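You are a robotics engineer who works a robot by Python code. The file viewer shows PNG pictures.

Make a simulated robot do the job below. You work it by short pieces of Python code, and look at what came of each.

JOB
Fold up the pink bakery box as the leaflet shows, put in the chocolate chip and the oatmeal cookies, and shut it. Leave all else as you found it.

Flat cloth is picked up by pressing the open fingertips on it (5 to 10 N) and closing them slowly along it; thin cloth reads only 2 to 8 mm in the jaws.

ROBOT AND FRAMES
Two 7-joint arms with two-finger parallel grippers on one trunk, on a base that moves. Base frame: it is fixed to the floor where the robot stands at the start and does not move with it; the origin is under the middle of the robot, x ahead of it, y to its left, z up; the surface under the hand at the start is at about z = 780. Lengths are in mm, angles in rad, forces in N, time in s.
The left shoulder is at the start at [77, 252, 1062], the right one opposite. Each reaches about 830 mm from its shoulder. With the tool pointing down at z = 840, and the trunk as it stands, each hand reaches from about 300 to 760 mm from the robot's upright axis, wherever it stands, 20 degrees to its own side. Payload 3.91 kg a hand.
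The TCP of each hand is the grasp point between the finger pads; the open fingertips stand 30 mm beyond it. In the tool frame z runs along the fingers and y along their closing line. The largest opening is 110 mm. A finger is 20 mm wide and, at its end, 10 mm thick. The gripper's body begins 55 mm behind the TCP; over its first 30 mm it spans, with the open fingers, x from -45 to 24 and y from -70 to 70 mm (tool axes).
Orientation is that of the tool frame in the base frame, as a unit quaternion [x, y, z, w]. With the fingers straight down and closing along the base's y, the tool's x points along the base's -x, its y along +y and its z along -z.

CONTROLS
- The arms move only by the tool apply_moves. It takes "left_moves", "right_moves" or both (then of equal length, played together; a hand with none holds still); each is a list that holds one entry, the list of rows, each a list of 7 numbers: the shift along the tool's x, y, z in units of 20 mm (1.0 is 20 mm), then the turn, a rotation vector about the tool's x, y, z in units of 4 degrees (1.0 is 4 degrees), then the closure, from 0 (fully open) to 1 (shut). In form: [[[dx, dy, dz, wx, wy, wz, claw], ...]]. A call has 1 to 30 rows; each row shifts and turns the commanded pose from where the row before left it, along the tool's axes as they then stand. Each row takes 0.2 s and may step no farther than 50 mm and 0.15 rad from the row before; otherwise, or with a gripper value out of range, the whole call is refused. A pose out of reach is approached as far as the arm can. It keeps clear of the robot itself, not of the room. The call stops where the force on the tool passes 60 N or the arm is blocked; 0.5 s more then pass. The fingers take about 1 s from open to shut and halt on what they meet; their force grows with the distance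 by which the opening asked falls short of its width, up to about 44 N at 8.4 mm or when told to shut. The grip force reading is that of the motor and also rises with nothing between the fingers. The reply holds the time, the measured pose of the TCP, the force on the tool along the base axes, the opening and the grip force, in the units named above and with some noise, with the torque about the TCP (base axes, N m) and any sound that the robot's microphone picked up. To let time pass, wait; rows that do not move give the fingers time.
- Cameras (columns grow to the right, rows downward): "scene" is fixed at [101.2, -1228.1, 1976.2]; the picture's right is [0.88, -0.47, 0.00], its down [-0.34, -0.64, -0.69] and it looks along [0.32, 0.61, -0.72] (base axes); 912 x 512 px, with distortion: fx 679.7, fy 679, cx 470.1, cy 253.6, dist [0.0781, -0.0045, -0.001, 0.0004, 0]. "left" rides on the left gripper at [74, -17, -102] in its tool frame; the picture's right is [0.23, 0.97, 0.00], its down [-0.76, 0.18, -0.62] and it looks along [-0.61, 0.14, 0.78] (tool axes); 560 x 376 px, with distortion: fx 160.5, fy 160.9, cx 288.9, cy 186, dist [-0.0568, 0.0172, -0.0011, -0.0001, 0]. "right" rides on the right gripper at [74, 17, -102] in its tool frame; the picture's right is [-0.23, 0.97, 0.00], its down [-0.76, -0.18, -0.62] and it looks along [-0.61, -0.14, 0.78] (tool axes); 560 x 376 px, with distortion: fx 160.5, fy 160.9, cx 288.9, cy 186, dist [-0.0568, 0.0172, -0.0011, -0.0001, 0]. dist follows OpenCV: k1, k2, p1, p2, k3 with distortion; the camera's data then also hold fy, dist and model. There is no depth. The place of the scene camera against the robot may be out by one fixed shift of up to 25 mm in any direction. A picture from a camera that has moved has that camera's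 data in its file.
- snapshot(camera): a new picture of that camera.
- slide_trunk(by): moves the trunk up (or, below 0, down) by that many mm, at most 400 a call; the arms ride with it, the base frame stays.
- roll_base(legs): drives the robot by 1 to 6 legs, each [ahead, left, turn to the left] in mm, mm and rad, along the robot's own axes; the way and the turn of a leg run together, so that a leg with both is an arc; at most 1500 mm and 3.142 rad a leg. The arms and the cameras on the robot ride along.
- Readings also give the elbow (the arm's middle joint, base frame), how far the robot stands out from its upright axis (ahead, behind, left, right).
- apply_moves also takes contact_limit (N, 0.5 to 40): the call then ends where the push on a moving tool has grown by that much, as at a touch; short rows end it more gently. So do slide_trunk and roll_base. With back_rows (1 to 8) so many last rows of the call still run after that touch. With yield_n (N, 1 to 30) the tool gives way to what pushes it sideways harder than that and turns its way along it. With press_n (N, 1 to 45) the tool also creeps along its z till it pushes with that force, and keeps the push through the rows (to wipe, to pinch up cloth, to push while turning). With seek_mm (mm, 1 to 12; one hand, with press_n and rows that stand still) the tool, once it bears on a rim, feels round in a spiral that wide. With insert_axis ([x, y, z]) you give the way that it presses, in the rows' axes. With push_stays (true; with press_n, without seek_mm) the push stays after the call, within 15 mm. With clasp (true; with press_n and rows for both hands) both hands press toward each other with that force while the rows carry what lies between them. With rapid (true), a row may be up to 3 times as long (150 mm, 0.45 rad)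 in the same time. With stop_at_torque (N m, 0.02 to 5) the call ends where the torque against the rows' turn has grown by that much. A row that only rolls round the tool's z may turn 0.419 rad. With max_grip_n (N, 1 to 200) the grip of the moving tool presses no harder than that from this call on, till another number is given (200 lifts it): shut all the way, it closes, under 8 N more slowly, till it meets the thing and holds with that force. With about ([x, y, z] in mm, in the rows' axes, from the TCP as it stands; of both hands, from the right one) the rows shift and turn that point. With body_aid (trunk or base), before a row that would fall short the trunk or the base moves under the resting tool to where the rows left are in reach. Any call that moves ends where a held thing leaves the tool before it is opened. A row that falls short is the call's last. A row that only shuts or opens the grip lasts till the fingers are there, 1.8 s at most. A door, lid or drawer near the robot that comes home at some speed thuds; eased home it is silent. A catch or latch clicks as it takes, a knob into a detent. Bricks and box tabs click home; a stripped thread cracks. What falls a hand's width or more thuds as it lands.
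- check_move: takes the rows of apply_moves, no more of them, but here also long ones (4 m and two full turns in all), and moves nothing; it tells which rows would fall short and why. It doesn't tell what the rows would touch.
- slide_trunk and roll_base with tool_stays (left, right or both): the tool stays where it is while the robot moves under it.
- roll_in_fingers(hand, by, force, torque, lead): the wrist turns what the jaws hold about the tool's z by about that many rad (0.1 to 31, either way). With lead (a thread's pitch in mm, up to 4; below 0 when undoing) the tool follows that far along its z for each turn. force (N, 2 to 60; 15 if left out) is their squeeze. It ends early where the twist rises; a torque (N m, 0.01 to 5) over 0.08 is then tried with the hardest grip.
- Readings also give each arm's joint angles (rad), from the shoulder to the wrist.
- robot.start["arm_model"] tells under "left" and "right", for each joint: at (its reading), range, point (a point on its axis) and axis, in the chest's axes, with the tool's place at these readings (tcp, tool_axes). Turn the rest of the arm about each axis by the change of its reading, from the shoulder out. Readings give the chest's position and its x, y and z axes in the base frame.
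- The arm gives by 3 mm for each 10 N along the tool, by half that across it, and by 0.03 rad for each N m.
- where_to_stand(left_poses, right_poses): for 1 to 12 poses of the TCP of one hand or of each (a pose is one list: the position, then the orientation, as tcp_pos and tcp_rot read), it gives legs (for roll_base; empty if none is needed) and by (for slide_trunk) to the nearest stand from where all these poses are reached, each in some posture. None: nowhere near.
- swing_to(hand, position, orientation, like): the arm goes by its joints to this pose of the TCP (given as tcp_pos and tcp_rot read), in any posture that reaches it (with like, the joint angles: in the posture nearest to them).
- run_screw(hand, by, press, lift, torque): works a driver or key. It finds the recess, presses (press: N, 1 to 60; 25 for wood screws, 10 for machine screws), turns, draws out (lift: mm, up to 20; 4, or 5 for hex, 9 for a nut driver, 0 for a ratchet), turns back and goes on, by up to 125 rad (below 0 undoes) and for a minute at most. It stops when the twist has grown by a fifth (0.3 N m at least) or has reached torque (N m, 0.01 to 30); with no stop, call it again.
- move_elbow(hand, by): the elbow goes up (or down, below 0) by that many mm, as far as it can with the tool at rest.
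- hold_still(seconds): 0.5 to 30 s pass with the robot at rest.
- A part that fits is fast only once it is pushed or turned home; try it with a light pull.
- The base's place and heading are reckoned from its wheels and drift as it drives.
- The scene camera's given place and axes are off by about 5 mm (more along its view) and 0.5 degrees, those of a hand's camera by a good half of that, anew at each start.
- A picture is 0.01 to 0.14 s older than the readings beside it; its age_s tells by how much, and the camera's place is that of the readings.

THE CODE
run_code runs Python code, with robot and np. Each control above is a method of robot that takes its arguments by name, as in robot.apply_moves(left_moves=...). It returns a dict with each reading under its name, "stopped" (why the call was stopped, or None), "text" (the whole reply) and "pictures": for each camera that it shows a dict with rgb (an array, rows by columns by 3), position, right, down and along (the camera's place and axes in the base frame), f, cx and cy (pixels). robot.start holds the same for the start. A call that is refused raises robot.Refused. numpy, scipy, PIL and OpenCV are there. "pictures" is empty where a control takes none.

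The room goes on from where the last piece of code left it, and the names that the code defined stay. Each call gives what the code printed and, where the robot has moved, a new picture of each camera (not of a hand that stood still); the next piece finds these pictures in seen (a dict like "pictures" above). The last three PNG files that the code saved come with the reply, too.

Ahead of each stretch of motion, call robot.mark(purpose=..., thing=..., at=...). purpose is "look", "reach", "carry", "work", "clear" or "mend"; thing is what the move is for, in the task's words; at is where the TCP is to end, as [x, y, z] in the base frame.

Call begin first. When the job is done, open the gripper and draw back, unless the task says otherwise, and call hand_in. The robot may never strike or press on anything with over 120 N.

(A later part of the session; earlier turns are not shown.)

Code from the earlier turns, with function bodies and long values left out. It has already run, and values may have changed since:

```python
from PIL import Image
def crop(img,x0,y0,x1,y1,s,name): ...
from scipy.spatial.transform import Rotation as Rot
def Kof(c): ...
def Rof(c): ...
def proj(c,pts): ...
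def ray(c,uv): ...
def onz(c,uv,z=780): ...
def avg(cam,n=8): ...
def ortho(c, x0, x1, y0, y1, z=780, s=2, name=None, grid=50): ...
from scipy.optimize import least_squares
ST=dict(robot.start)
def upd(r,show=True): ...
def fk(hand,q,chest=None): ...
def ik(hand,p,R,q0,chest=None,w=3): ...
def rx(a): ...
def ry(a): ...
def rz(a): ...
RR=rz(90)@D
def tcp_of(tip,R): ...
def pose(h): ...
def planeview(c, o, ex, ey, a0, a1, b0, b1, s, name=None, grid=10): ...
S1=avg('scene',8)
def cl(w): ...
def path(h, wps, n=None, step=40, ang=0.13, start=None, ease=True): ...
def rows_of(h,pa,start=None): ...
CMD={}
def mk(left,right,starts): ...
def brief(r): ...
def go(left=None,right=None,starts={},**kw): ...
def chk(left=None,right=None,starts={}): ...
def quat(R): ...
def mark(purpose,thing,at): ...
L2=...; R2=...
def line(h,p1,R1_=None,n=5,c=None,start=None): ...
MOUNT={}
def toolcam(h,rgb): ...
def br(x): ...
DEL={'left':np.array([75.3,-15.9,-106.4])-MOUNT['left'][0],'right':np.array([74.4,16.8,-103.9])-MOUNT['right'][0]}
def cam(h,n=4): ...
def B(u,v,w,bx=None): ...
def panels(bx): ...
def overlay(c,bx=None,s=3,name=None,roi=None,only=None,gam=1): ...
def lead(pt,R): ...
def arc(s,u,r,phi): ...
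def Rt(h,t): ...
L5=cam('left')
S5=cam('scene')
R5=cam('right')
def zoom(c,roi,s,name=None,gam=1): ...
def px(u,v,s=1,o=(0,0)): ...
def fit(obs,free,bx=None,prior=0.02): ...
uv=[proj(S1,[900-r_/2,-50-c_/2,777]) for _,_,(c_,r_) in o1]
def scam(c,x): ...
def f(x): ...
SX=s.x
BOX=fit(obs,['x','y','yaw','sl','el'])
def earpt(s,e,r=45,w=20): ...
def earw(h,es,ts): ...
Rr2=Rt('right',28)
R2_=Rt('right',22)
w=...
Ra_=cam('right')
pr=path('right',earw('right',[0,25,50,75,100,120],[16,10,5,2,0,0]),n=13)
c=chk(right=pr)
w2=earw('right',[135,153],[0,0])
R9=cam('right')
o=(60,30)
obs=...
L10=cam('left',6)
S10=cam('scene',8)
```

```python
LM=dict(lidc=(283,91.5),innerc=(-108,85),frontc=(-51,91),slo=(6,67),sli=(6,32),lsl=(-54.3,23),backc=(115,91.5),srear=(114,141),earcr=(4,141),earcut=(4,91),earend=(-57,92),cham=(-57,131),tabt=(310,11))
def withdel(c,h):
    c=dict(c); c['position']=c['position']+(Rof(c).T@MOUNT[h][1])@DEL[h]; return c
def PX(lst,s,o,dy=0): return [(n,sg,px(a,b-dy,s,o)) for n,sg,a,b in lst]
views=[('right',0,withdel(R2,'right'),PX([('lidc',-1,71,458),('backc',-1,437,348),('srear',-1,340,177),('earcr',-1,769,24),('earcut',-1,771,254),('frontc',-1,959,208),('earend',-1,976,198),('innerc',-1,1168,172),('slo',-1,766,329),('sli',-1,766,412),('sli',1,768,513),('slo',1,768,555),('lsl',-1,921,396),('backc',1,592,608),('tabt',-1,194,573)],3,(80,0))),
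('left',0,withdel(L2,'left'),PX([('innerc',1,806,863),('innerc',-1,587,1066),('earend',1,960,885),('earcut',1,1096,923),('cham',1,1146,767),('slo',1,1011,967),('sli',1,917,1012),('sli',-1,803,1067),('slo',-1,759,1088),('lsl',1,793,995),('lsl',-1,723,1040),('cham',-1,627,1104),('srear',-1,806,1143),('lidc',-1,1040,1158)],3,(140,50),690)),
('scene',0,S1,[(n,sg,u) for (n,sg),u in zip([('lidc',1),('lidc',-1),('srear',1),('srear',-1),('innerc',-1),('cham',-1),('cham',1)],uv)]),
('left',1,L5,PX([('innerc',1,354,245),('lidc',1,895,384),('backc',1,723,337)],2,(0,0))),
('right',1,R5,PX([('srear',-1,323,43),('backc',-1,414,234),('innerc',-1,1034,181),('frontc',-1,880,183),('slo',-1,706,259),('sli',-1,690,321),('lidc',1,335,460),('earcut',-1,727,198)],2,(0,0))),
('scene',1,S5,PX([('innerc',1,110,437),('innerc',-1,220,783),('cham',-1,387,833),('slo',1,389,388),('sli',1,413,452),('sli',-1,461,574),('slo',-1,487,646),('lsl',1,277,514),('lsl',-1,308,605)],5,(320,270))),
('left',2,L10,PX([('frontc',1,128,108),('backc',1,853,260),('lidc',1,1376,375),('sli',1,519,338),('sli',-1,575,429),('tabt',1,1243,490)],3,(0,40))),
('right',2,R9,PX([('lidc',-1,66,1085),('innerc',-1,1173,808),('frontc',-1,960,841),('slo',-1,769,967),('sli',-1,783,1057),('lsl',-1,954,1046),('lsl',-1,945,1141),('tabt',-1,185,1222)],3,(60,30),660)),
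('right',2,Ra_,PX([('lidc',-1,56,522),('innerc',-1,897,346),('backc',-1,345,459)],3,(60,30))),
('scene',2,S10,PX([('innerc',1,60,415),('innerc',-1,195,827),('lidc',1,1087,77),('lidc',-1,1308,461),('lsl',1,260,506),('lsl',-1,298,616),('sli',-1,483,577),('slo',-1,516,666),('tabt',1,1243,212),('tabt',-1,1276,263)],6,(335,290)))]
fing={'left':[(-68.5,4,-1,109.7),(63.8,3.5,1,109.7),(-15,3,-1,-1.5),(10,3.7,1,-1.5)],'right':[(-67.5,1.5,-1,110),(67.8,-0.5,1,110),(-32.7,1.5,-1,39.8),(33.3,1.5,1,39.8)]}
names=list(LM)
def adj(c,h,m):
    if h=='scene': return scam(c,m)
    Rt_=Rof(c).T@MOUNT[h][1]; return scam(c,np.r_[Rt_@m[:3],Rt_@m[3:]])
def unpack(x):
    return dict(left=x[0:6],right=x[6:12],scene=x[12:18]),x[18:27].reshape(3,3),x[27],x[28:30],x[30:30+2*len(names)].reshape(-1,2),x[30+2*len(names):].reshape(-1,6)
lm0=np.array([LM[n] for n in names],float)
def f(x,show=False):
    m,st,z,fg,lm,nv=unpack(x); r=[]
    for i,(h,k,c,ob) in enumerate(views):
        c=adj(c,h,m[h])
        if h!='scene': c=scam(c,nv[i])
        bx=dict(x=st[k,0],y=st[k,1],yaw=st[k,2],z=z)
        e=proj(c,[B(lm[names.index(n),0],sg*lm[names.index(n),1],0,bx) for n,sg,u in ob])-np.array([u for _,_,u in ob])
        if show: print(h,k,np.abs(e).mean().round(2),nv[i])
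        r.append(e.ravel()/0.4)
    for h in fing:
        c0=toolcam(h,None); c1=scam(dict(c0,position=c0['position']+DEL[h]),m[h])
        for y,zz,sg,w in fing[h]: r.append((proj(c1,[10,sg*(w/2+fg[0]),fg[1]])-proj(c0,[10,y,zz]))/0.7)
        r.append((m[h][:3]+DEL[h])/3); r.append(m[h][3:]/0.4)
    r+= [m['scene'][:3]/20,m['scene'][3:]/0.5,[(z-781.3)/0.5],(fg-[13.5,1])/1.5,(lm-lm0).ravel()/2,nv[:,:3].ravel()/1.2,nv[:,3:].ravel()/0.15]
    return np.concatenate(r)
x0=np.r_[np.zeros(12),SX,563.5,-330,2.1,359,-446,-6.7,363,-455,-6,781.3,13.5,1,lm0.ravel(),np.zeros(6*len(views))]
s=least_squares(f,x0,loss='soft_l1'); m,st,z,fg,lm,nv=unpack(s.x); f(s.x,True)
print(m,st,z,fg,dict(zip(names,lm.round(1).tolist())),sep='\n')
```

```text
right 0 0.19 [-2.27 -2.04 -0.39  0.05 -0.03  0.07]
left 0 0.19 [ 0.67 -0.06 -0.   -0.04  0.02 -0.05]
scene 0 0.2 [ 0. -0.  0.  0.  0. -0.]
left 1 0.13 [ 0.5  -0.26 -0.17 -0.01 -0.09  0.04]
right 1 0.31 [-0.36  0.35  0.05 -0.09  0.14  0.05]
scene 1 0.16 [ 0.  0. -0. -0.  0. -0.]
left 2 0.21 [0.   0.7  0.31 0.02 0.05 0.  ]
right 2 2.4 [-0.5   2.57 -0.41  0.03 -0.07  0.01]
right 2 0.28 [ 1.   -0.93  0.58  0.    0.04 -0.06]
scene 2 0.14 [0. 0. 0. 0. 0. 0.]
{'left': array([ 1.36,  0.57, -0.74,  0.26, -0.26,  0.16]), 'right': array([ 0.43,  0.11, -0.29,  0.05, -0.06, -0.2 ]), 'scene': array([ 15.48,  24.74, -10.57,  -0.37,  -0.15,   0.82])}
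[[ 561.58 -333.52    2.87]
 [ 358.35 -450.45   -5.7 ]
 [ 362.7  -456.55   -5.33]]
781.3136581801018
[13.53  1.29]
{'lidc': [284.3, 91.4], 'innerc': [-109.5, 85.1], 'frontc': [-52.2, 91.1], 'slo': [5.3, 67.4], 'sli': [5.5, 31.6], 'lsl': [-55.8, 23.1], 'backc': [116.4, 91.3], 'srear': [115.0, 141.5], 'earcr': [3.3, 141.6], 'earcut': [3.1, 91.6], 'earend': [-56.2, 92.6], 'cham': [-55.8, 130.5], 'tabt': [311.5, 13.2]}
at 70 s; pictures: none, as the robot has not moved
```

```python
CAL=m
_cam=cam
def cam(h,n=4): return adj(_cam(h,n),h,CAL[h])
def panels(bx):
    out={}; HW=91.3;DP=116.5
    out['base']=[[0,-HW,0],[0,HW,0],[DP,HW,0],[DP,-HW,0]]
    for nm,s in(('l',1),('r',-1)):
        a=np.radians(bx['s'+nm]); e=np.radians(bx['e'+nm])
        d=np.array([0,s*np.cos(a),np.sin(a)]); nin=np.array([0,-s*np.sin(a),np.cos(a)]); o=np.array([3.2,s*HW,0]); U=np.array([1.,0,0])
        out['side'+nm]=[o,o+50.3*d,o+50.3*d+111.8*U,o+111.8*U]
        g=-U*np.cos(e)+nin*np.sin(e)
        out['ear'+nm]=[o+d,o+50.3*d,o+50.3*d+41*g,o+39*d+59.2*g,o+d+59.2*g]
        out['slot'+nm]=[[3.9,s*31.6,0],[3.9,s*67.4,0],[6.9,s*67.4,0],[6.9,s*31.6,0]]
    def chain(o,sg,items):
        a=0;o=np.array(o,float)
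        for nm,ang,prof in items:
            a+=np.radians(ang); d=np.array([sg*np.cos(a),0,np.sin(a)]);V=np.array([0,1.,0])
            out[nm]=[o+l*d+w*V for l,w in prof]+[o+l*d-w*V for l,w in prof[::-1]]; o=o+prof[-1][0]*d
    chain([0,0,0],-1,[('front',bx['f'],[(0,91),(52.2,91)]),('top',bx['t1'],[(0,89),(6.5,89)]),('inner',bx['t2'],[(0,88),(50.8,85)])])
    chain([DP,0,0],1,[('back',bx['b'],[(0,91.4),(54.5,91.4)]),('lid',bx['l'],[(0,91.4),(113.3,91.4)]),('tab',bx['tab'],[(0,22),(9,23),(27,13)])])
    return {k:np.array([B(*p,bx) for p in v]) for k,v in out.items()}
BOX.update(x=362.7,y=-457.5,yaw=-5.3,sr=75,er=78)
def Rf(ts,tf): return rz(BOX['yaw'])@ry(-tf)@rx(ts)@RR
def cw(u,v,w,ts,tf):
    R=Rf(ts,tf); return (B(u,v,w)+10*R[:,0]+10*R[:,1]-30*R[:,2],R,1)
R0_=Rt('right',0)
mark('work','right ear of the box',tcp_of(earpt(-1,157),R0_))
go(right=path('right',[(tcp_of(earpt(-1,157),R0_),R0_,1)],n=3,ease=False),contact_limit=3.5)
w=[(tcp_of(earpt(-1,125,48,24),R0_),R0_,1),(tcp_of(earpt(-1,92,48,24),R0_),R0_,1),(tcp_of(B(-34,-62,24),Rf(10,0)),Rf(10,0),1),cw(-28,-104,16,28,-5),cw(-28,-103,-12,32,0),cw(-28,-88,-19,32,0)]
pr=path('right',w,n=15); c=chk(right=pr)
w2=[cw(-28,-80,-8,32,0),cw(-25,-76,4,29,5),cw(-15,-73,20,22,13),cw(-4,-60,38,12,21),cw(-0.5,-42,46,4,25)]
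if 'every row' in c['text']:
    mark('reach','front wall of the box',pr[-1][0]); go(right=pr)
    chk(right=path('right',w2,n=14))
S9=cam('scene'); overlay(S9,s=5,roi=(330,280,480,450),name='b.png'); L9=cam('left'); overlay(L9,s=3,roi=(0,40,480,260),name='a.png');
```

```text
t 70.7 stopped: None
  left tcp [ 494.4 -401.8  813.3] tip [ 493.18 -412.19  785.18] z [-0.04 -0.35 -0.94] F [1.3, 1.4, 13.6] T [0.04, 0.14, 0.08] w 80.0 g 0.1
  right tcp [ 398.3 -522.3  831.4] tip [ 398.3  -522.22  801.4 ] z [ 0.  0. -1.] F [-0.7, 0.4, 1.0] T [-0.01, -0.01, 0.0] w 0.0 g 33.4
  > left_still pressing with: 14
  > right joints allow a turn about the tool's z of: [2.967, -2.967]
every row is in reach
t 74.2 stopped: None
  left tcp [ 494.4 -401.8  813.3] tip [ 493.18 -412.19  785.18] z [-0.04 -0.35 -0.94] F [1.0, 2.6, 13.8] T [0.11, 0.15, 0.05] w 80.0 g 0.0
  right tcp [ 312.5 -566.2  781.5] tip [ 313.87 -550.26  756.12] z [ 0.05  0.53 -0.85] F [-0.3, 0.6, -0.1] T [-0.01, 0.02, 0.0] w 0.0 g 33.5
  > left_still pressing with: 14
  > right joints allow a turn about the tool's z of: [3.665, -2.967]
right hand would fall short: row 4, 5, 6, 7, 9 (row 4: joint 4 at its end (1 is at the shoulder); short by 3.0 mm and 0.035 rad; another posture of the arm reaches the last pose; with body_aid the robot looks for a place from which the rows are in reach)
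at 74 s; pictures: scene, right, b.png, a.png
```

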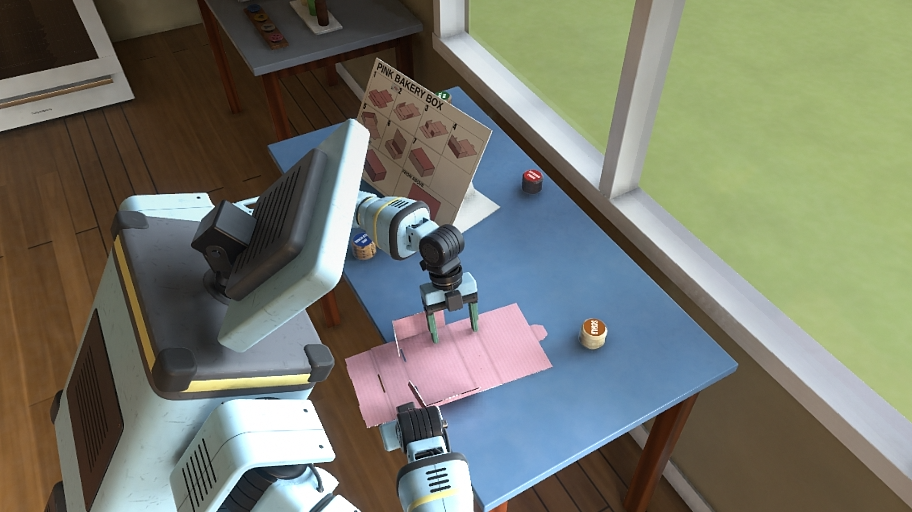

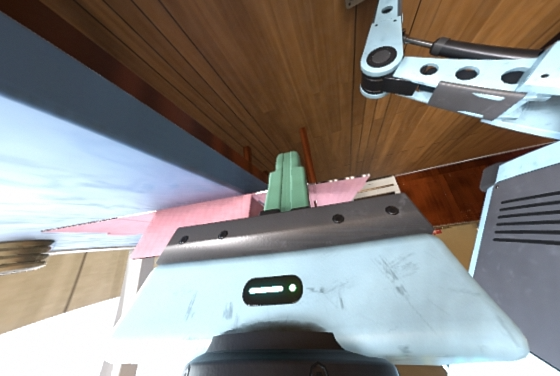

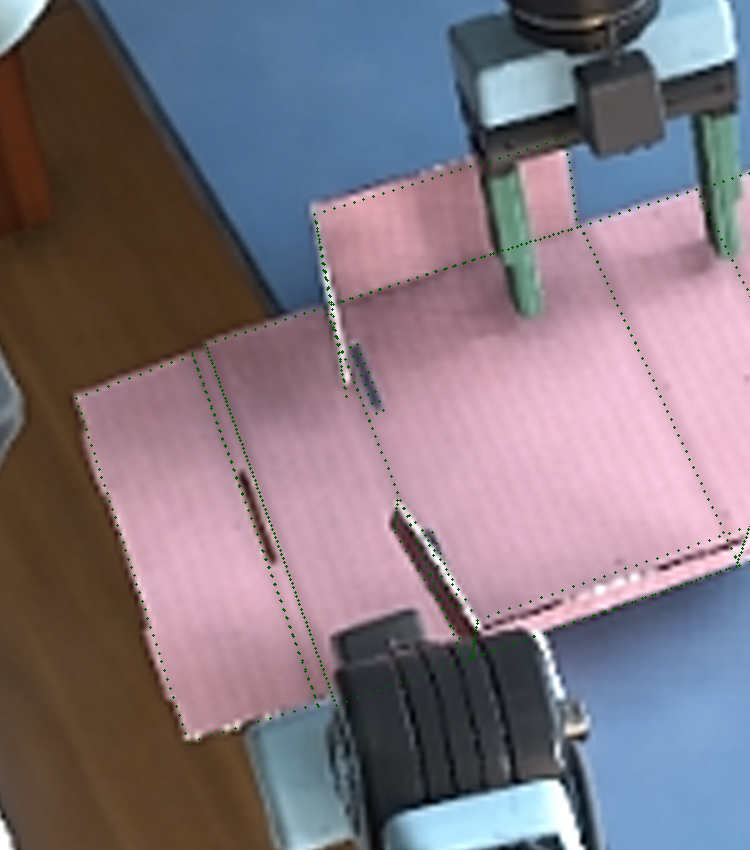

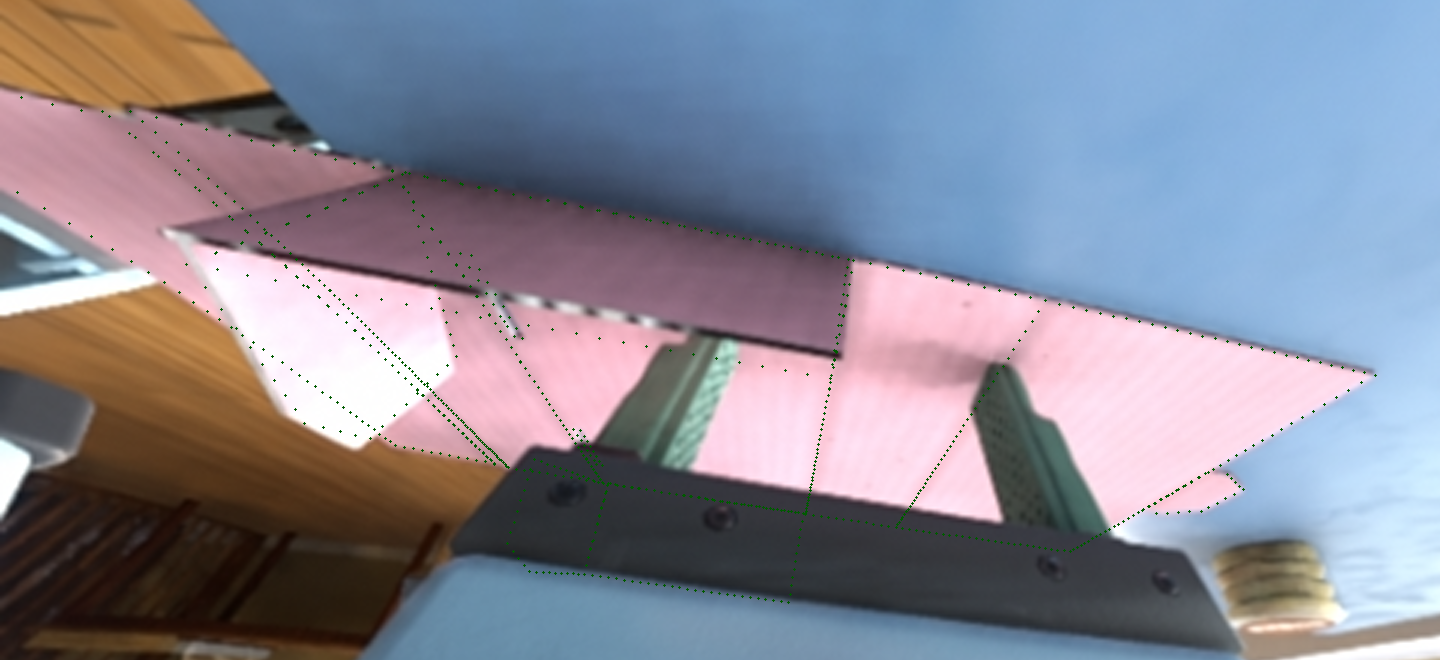

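```python
BOX.update(sl=73)
w2=[cw(-28,-80,-8,31,-2),cw(-25,-75,4,28,-2),cw(-17,-72,17,22,2),cw(-7,-62,32,13,9),cw(-1.5,-44,44,4,17)]
def fw(u,w,op,tf,v=-28):
    # pad edge of the far finger at (u,w); opening op
    R=Rf(0,tf); return (B(u,v,w)+op/2*R[:,1]-30*R[:,2],R,cl(op))
w3=[fw(-6,66,0,22,-38),fw(7,76,14,23,-30),fw(21,72,30,24),fw(29,66,40,25),fw(33,57,42,25)]
pr=path('right',w2,n=13); chk(right=pr); chk(right=path('right',w2+w3,n=28));
```

```text
every row is in reach
every row is in reach
at 74 s; pictures: scene
```

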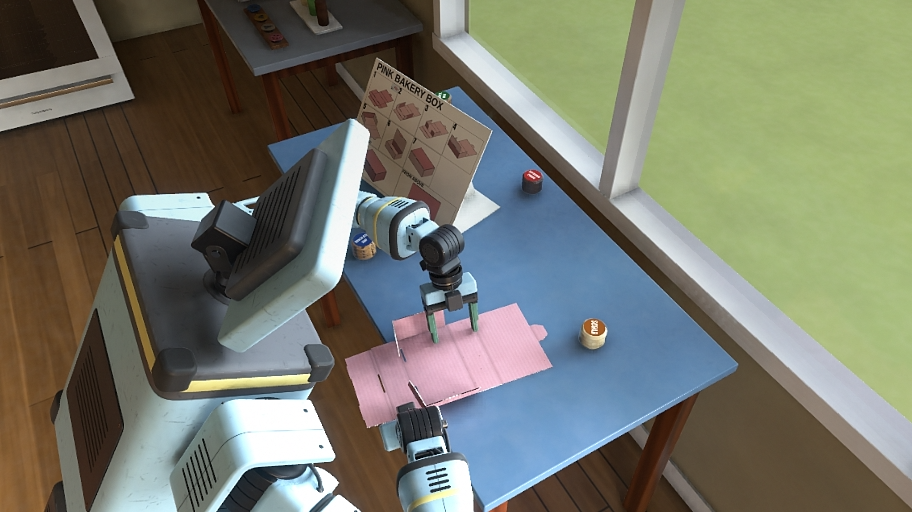

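```python
w2=[cw(-29,-80,-8,31,-2),cw(-30,-77,8,29,-3),cw(-23,-73,27,22,0),cw(-10,-60,43,12,9),cw(-1.5,-44,48,4,17)]
pr=path('right',w2,n=14); c=chk(right=pr)
if 'every row' in c['text']:
    mark('work','front wall of the box',pr[-1][0]); go(right=pr)
BOX.update(f=90,el=90,er=90)
def look(bx=None,rl=(0,40,480,300),rr=(100,20,500,260),rs=(330,280,480,450)):
    global S9,L9,R9
    S9=cam('scene'); L9=cam('left'); R9=cam('right')
    overlay(S9,bx,s=5,roi=rs,name='b.png'); overlay(L9,bx,s=3,roi=rl,name='a.png'); overlay(R9,bx,s=3,roi=rr,name='c.png',gam=1.6)
look()
```

```text
every row is in reach
t 77.5 stopped: None
  left tcp [ 497.  -397.8  822. ] tip [ 495.62 -407.72  793.72] z [-0.05 -0.33 -0.94] F [6.8, 10.6, 12.3] T [0.35, 0.19, -0.4] w 79.7 g 0.1
  right tcp [ 332.5 -517.3  859.6] tip [ 341.24 -515.32  830.97] z [ 0.29  0.07 -0.95] F [-16.4, -19.2, 11.2] T [0.91, 0.19, 0.1] w 0.0 g 33.3
  > left_still pressing with: 14
  > right joints allow a turn about the tool's z of: [2.618, -3.665]
at 77 s; pictures: scene, right, left, b.png, a.png, c.png
```

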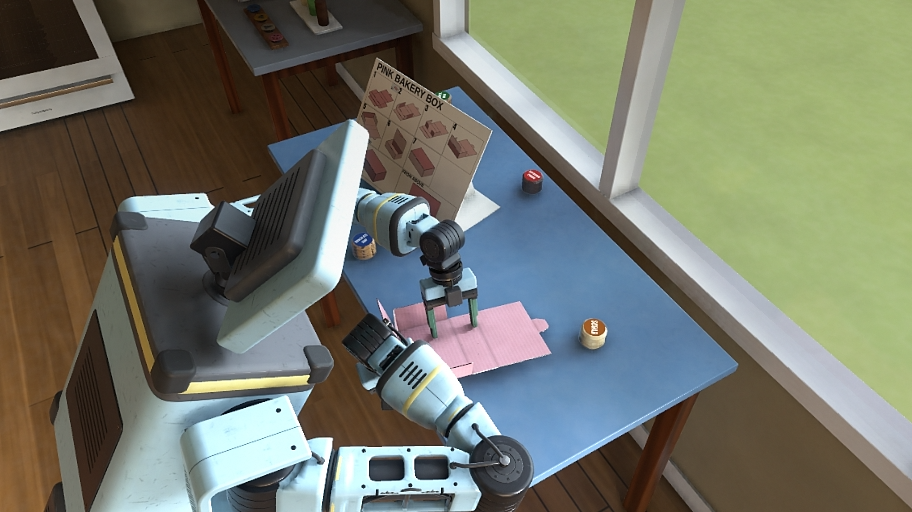

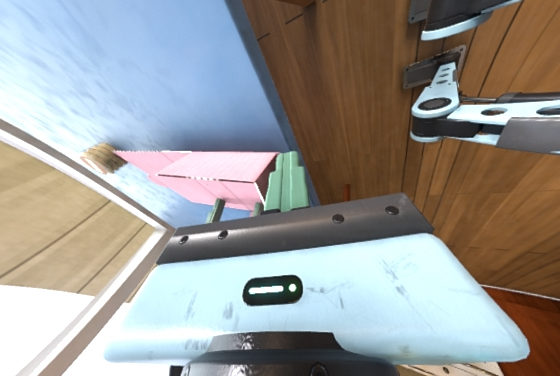

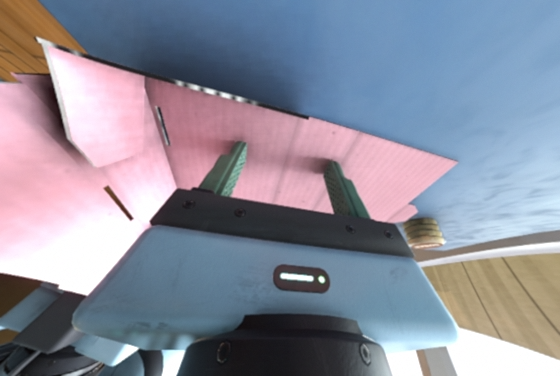

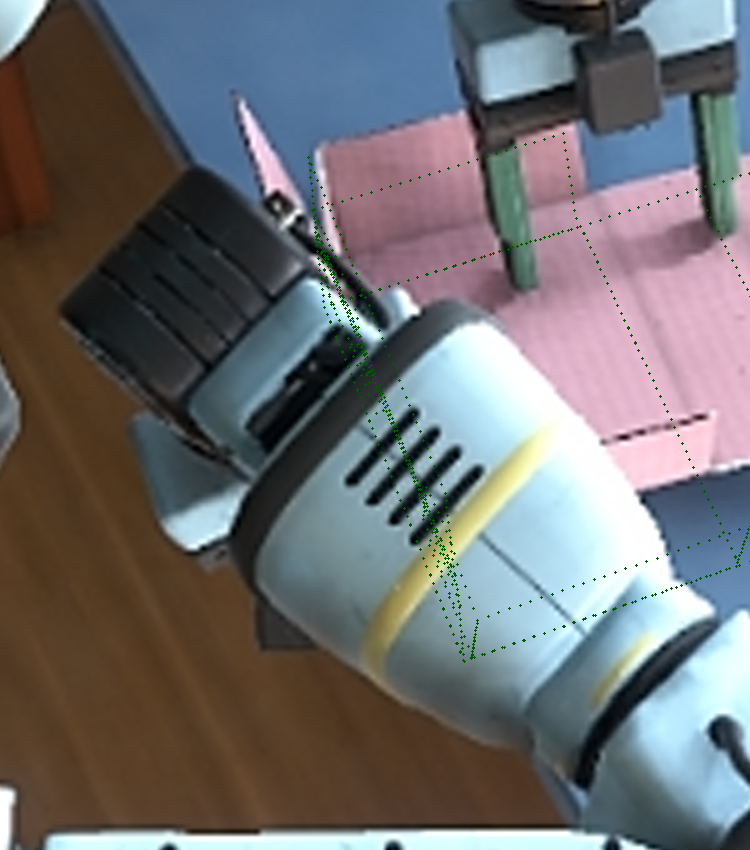

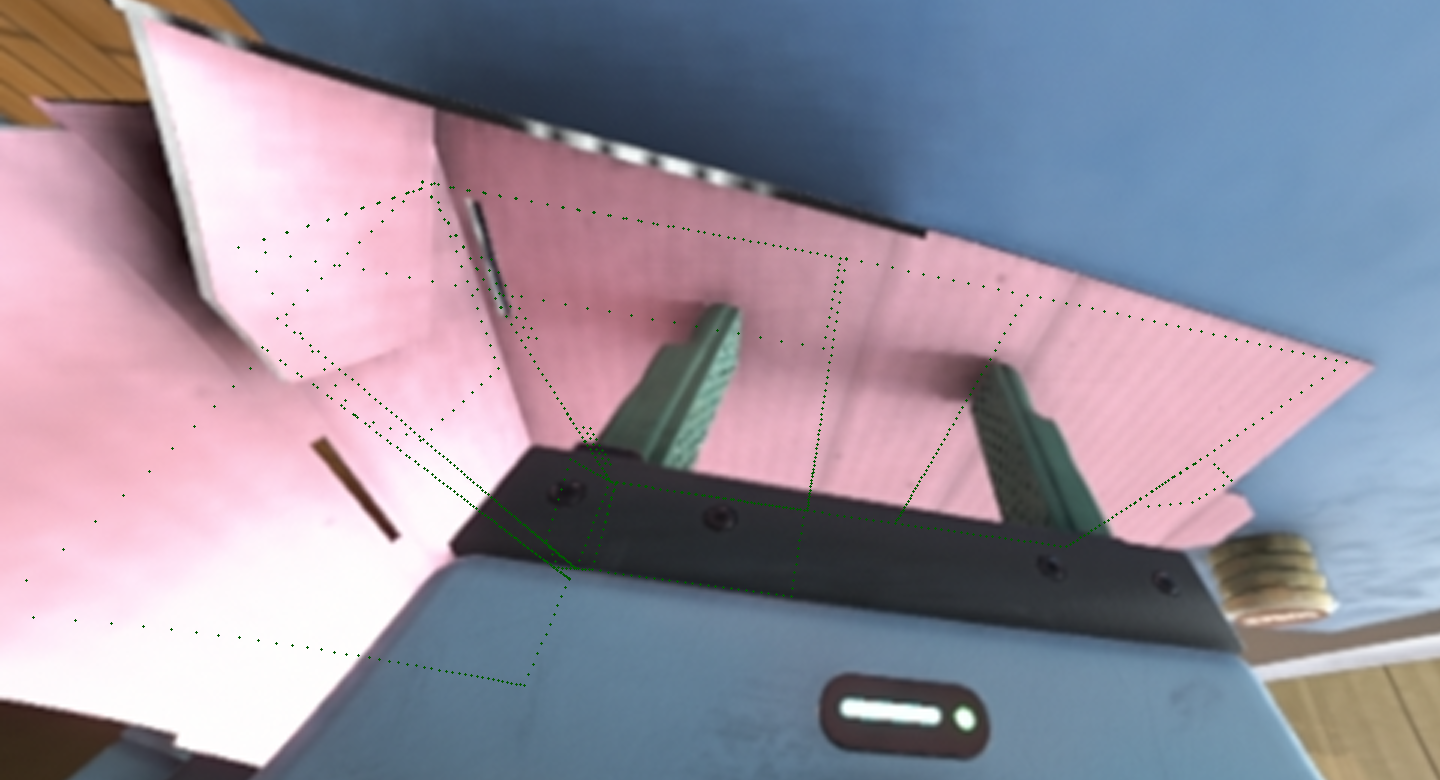

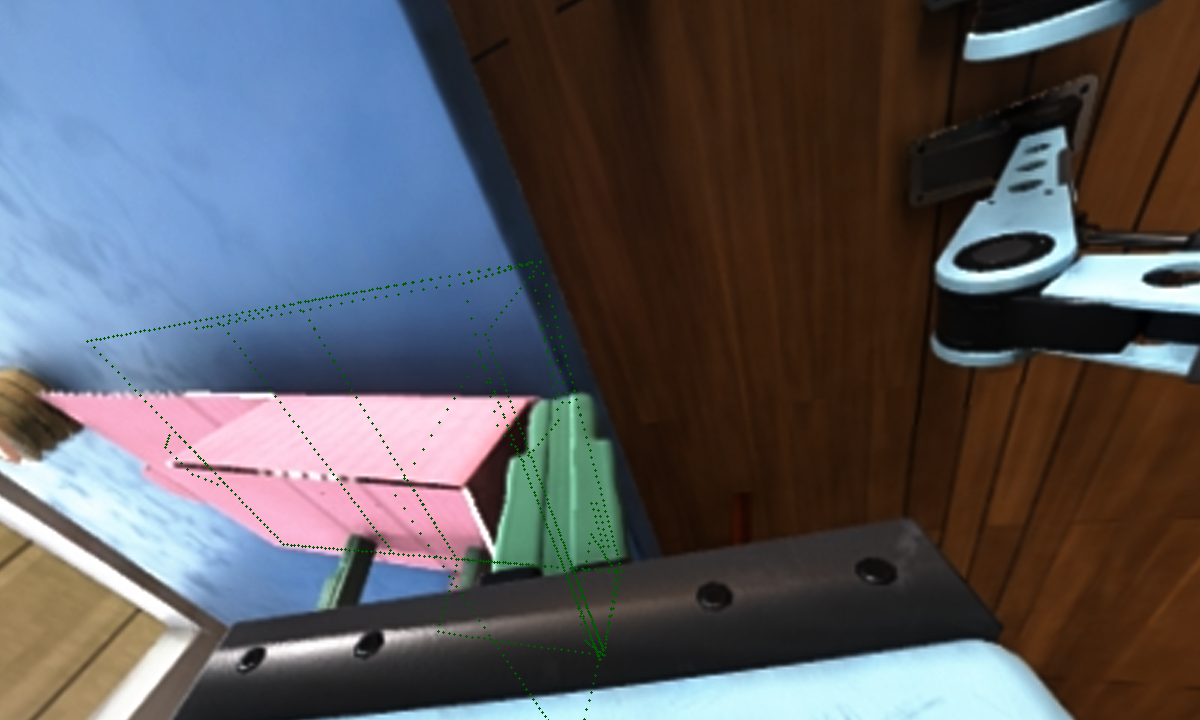

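```python
def B(u,v,w,bx=None):
    bx=bx or BOX; return rz(bx['yaw'])@ry(bx.get('pitch',0))@rx(bx.get('roll',0))@np.array([u,v,w],float)+[bx['x'],bx['y'],bx['z']]
BOX.update(pitch=0,roll=0)
ol=(0,40); orr=(100,20); os_=(330,280)
obs=[(L9,'lid',1,px(1376,364,3,ol)),(L9,'sidel',2,px(926,232,3,ol)),(L9,'front',1,px(32,98,3,ol)),(L9,'slotl',1,px(468,198,3,ol)),(L9,'slotl',0,px(503,316,3,ol)),(L9,'earl',2,px(203,297,3,ol)),(L9,'earl',3,px(285,380,3,ol)),(L9,'back',1,px(1078,272,3,ol)),
(R9,'sider',2,px(168,464,3,orr)),(R9,'sider',1,px(466,487,3,orr)),(R9,'sider',0,px(532,398,3,orr)),(R9,'sider',3,px(275,395,3,orr)),(R9,'lid',2,px(40,393,3,orr)),
(S9,'inner',1,px(233,90,5,os_)),(S9,'sidel',1,px(316,146,5,os_)),(S9,'sider',2,px(716,411,5,os_)),(S9,'lid',1,px(521,301)),(S9,'lid',2,px(551,353))]
bj=fit(obs,['x','y','z','yaw','pitch','roll','sl','sr','el','f','b','l'],dict(BOX,f=70,z=800))
Rb=rz(bj['yaw'])@ry(bj['pitch'])@rx(bj['roll'])
for h in('left','right'):
    p,R=pose(h); print(h,Rb.T@(p+30*R[:,2]-B(0,0,0,bj)),Rb.T@R[:,2])
overlay(R9,bj,s=5,roi=(130,120,350,240),name='c.png',gam=1.3);
```

```text
{'x': 370.3, 'y': -431.3, 'z': 800.0, 'yaw': -10.0, 'pitch': -0.5, 'roll': -13.0, 'sl': 71.1, 'sr': 70.5, 'el': 83.0, 'f': 75.4, 'b': -3.0, 'l': 3.4}
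res [[-0.1, 0.6], [-0.7, -0.3], [-0.3, -0.1], [0.1, -0.1], [-0.2, -1.1], [-0.9, 0.6], [1.2, -2.1], [0.4, -0.3], [0.2, 0.2], [-1.0, -0.0], [-2.0, -1.0], [-0.7, -0.6], [-3.0, -1.4], [1.3, -0.5], [0.9, 0.4], [-0.1, 0.1], [-0.6, 0.4], [0.6, 0.7]]
left [119.25  45.49   2.87] [ 0.   -0.11 -0.99]
right [-13.81 -92.49  10.52] [ 0.27  0.33 -0.91]
at 77 s; pictures: c.png
```

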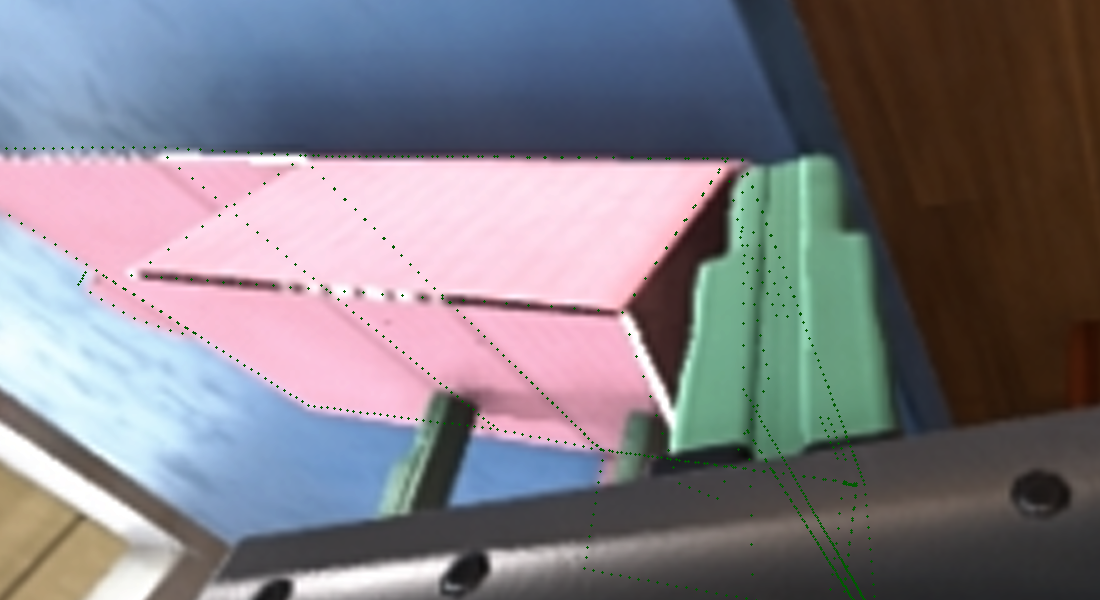

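```python
p,R=pose('right'); piv=B(0,91.3,0,bj); ax=rz(bj['yaw'])[:,0]
pr=[]
for s_ in np.linspace(0,1,11)[1:]:
    Q=Rot.from_rotvec(ax*np.radians(12.5*s_)).as_matrix()
    pr.append((piv+Q@(p-piv)+np.array([-0.5,-1.0,0])*s_,rz(bj['yaw'])@ry(5*s_)@rz(-bj['yaw'])@Q@R,1))
print(p,pr[-1][0],CMD['right'][0])
st_={'right':CMD['right']}
c=chk(right=pr,starts=st_)
```

```text
[ 332.5 -517.3  859.6] [ 329.74 -531.17  818.71] [ 338.   -511.52  854.03]
every row is in reach
at 77 s; pictures: scene
```

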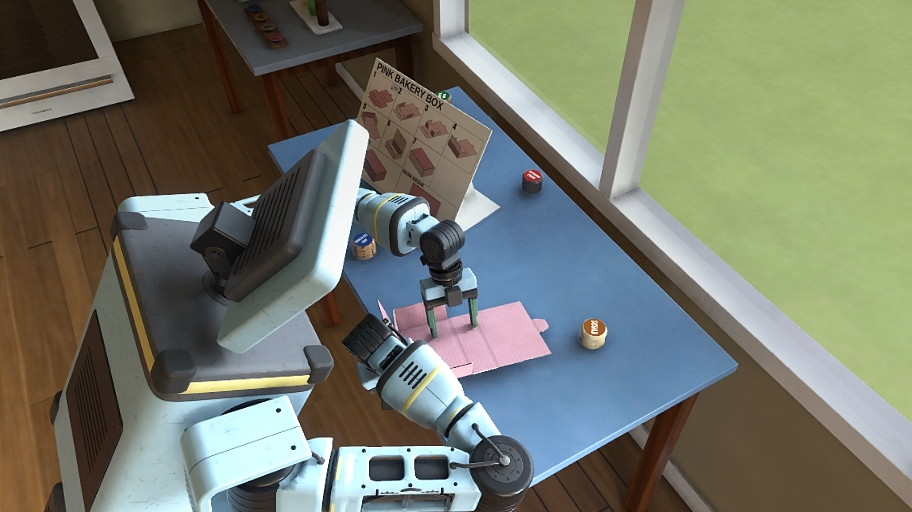

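```python
off=CMD['right'][0]-p
pr2=[(a+off*(1-s_),b,c_) for (a,b,c_),s_ in zip(pr,np.linspace(0,1,11)[1:]**0.7)]
mark('mend','front wall of the box',pr2[-1][0]); go(right=pr2,starts=st_)
BOX=dict(bj,pitch=0,roll=0,z=781,y=-433.5,b=0,l=0)
look()
```

```text
t 79.9 stopped: None
  left tcp [ 495.  -401.2  813.9] tip [ 493.79 -411.42  785.72] z [-0.04 -0.34 -0.94] F [1.4, 5.6, 11.8] T [0.18, 0.11, -0.03] w 79.9 g 0.1
  right tcp [ 331.7 -530.6  819.2] tip [ 339.2  -522.17  791.4 ] z [ 0.25  0.28 -0.93] F [-2.5, -1.7, -0.6] T [-0.03, 0.0, 0.0] w 0.0 g 33.3
  > left_still pressing with: 14
  > right joints allow a turn about the tool's z of: [3.142, -4.189]
at 80 s; pictures: scene, right, left, b.png, a.png, c.png
```

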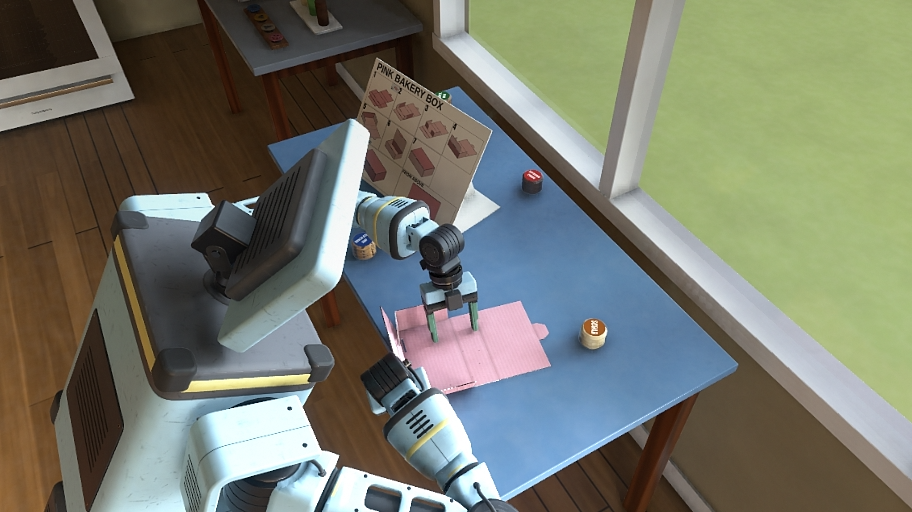

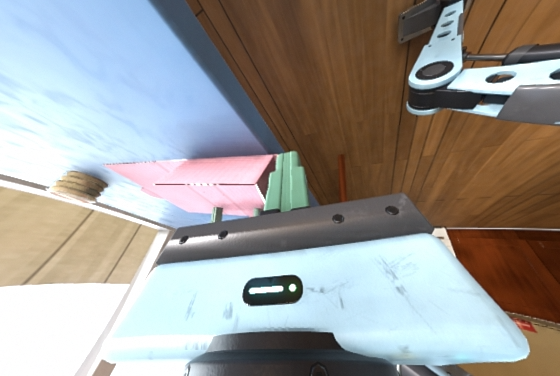

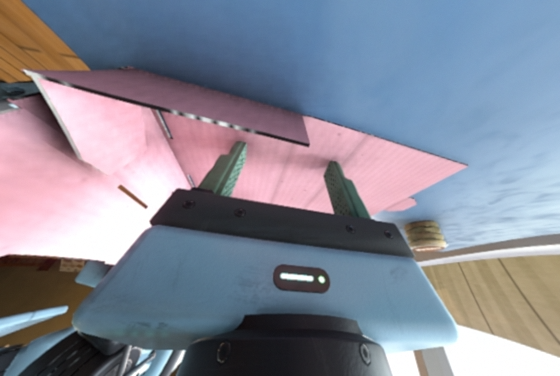

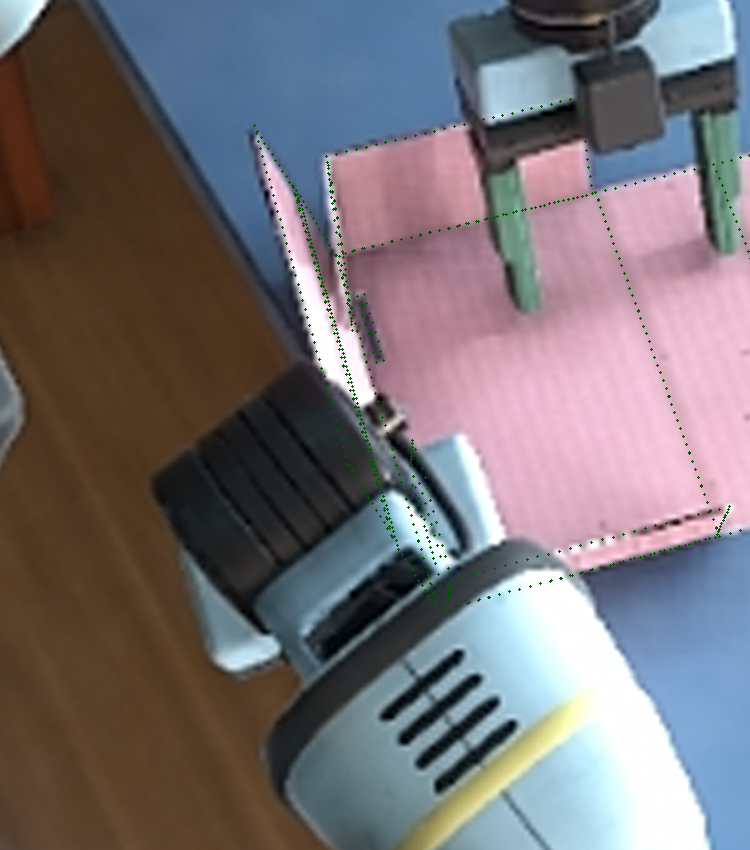

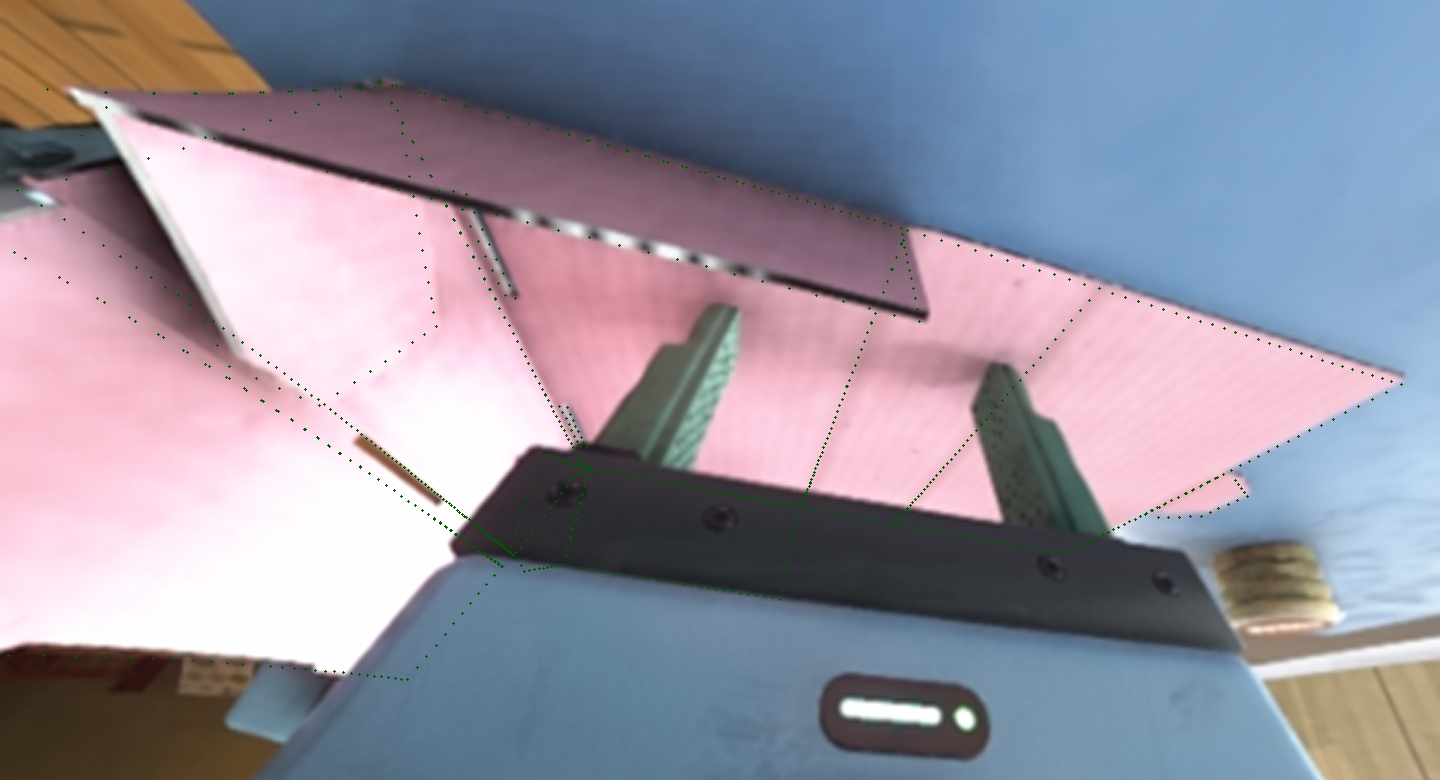

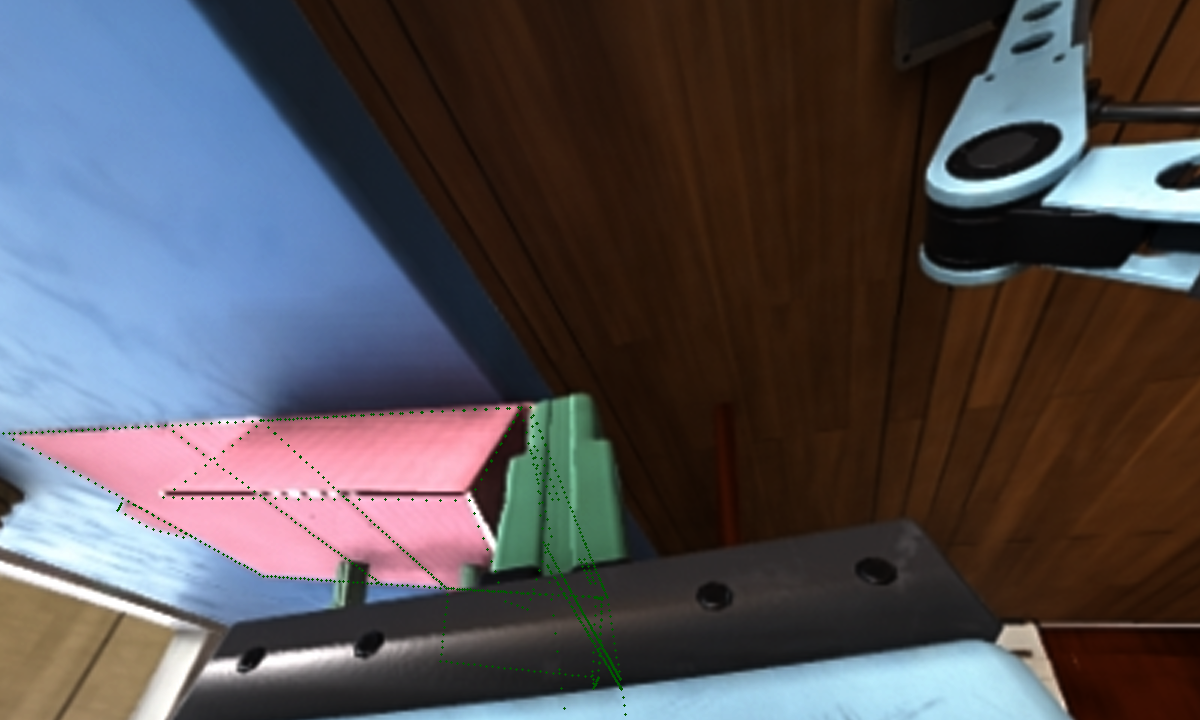

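```python
BOX.update(x=370.8,y=-433,yaw=-9.8)
p,R=pose('right')
w=[(p+[-2,-9,1],Rf(15,11),1),(tcp_of(B(-22,-112,20),Rf(8,5)),Rf(8,5),1),(tcp_of(B(-36,-112,38),Rf(3,5)),Rf(3,5),1)]
pr=path('right',w,n=7); c=chk(right=pr)
if 'every row' in c['text']:
    mark('mend','front wall of the box',pr[-1][0]-[100,3,0]); go(right=pr)
    r=robot.roll_base(legs=[[-100,0,0]],tool_stays='left'); upd(r,False); brief(r); print(ST['robot x, y, heading'])
BOX.update(f=35,el=80,er=80); look()
```

```text
every row is in reach
t 81.8 stopped: None
  left tcp [ 494.9 -401.6  813.8] tip [ 493.7  -411.82  785.62] z [-0.04 -0.34 -0.94] F [2.3, 2.7, 13.7] T [0.11, 0.12, 0.02] w 79.9 g 0.0
  right tcp [ 312.9 -538.9  852.2] tip [ 315.7  -537.94  822.35] z [ 0.09  0.03 -1.  ] F [-0.4, -0.6, 1.3] T [0.0, -0.02, 0.0] w 0.0 g 33.3
  > left_still pressing with: 14
  > right joints allow a turn about the tool's z of: [2.618, -3.491]
t 84.4 stopped: None
  left tcp [ 497.2 -399.6  812.8] tip [ 495.97 -409.9   784.65] z [-0.04 -0.34 -0.94] F [0.8, 3.0, 13.5] T [0.1, 0.14, -0.13] w 79.9 g 0.2
  right tcp [ 214.  -539.9  850.3] tip [ 216.84 -538.98  820.45] z [ 0.09  0.03 -1.  ] F [-0.2, -0.5, 0.3] T [0.03, 0.02, 0.0] w 0.0 g 33.9
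  > left_still pressing with: 14
[-120.9, -443.2, 0.031]
at 84 s; pictures: scene, right, b.png, a.png, c.png
```

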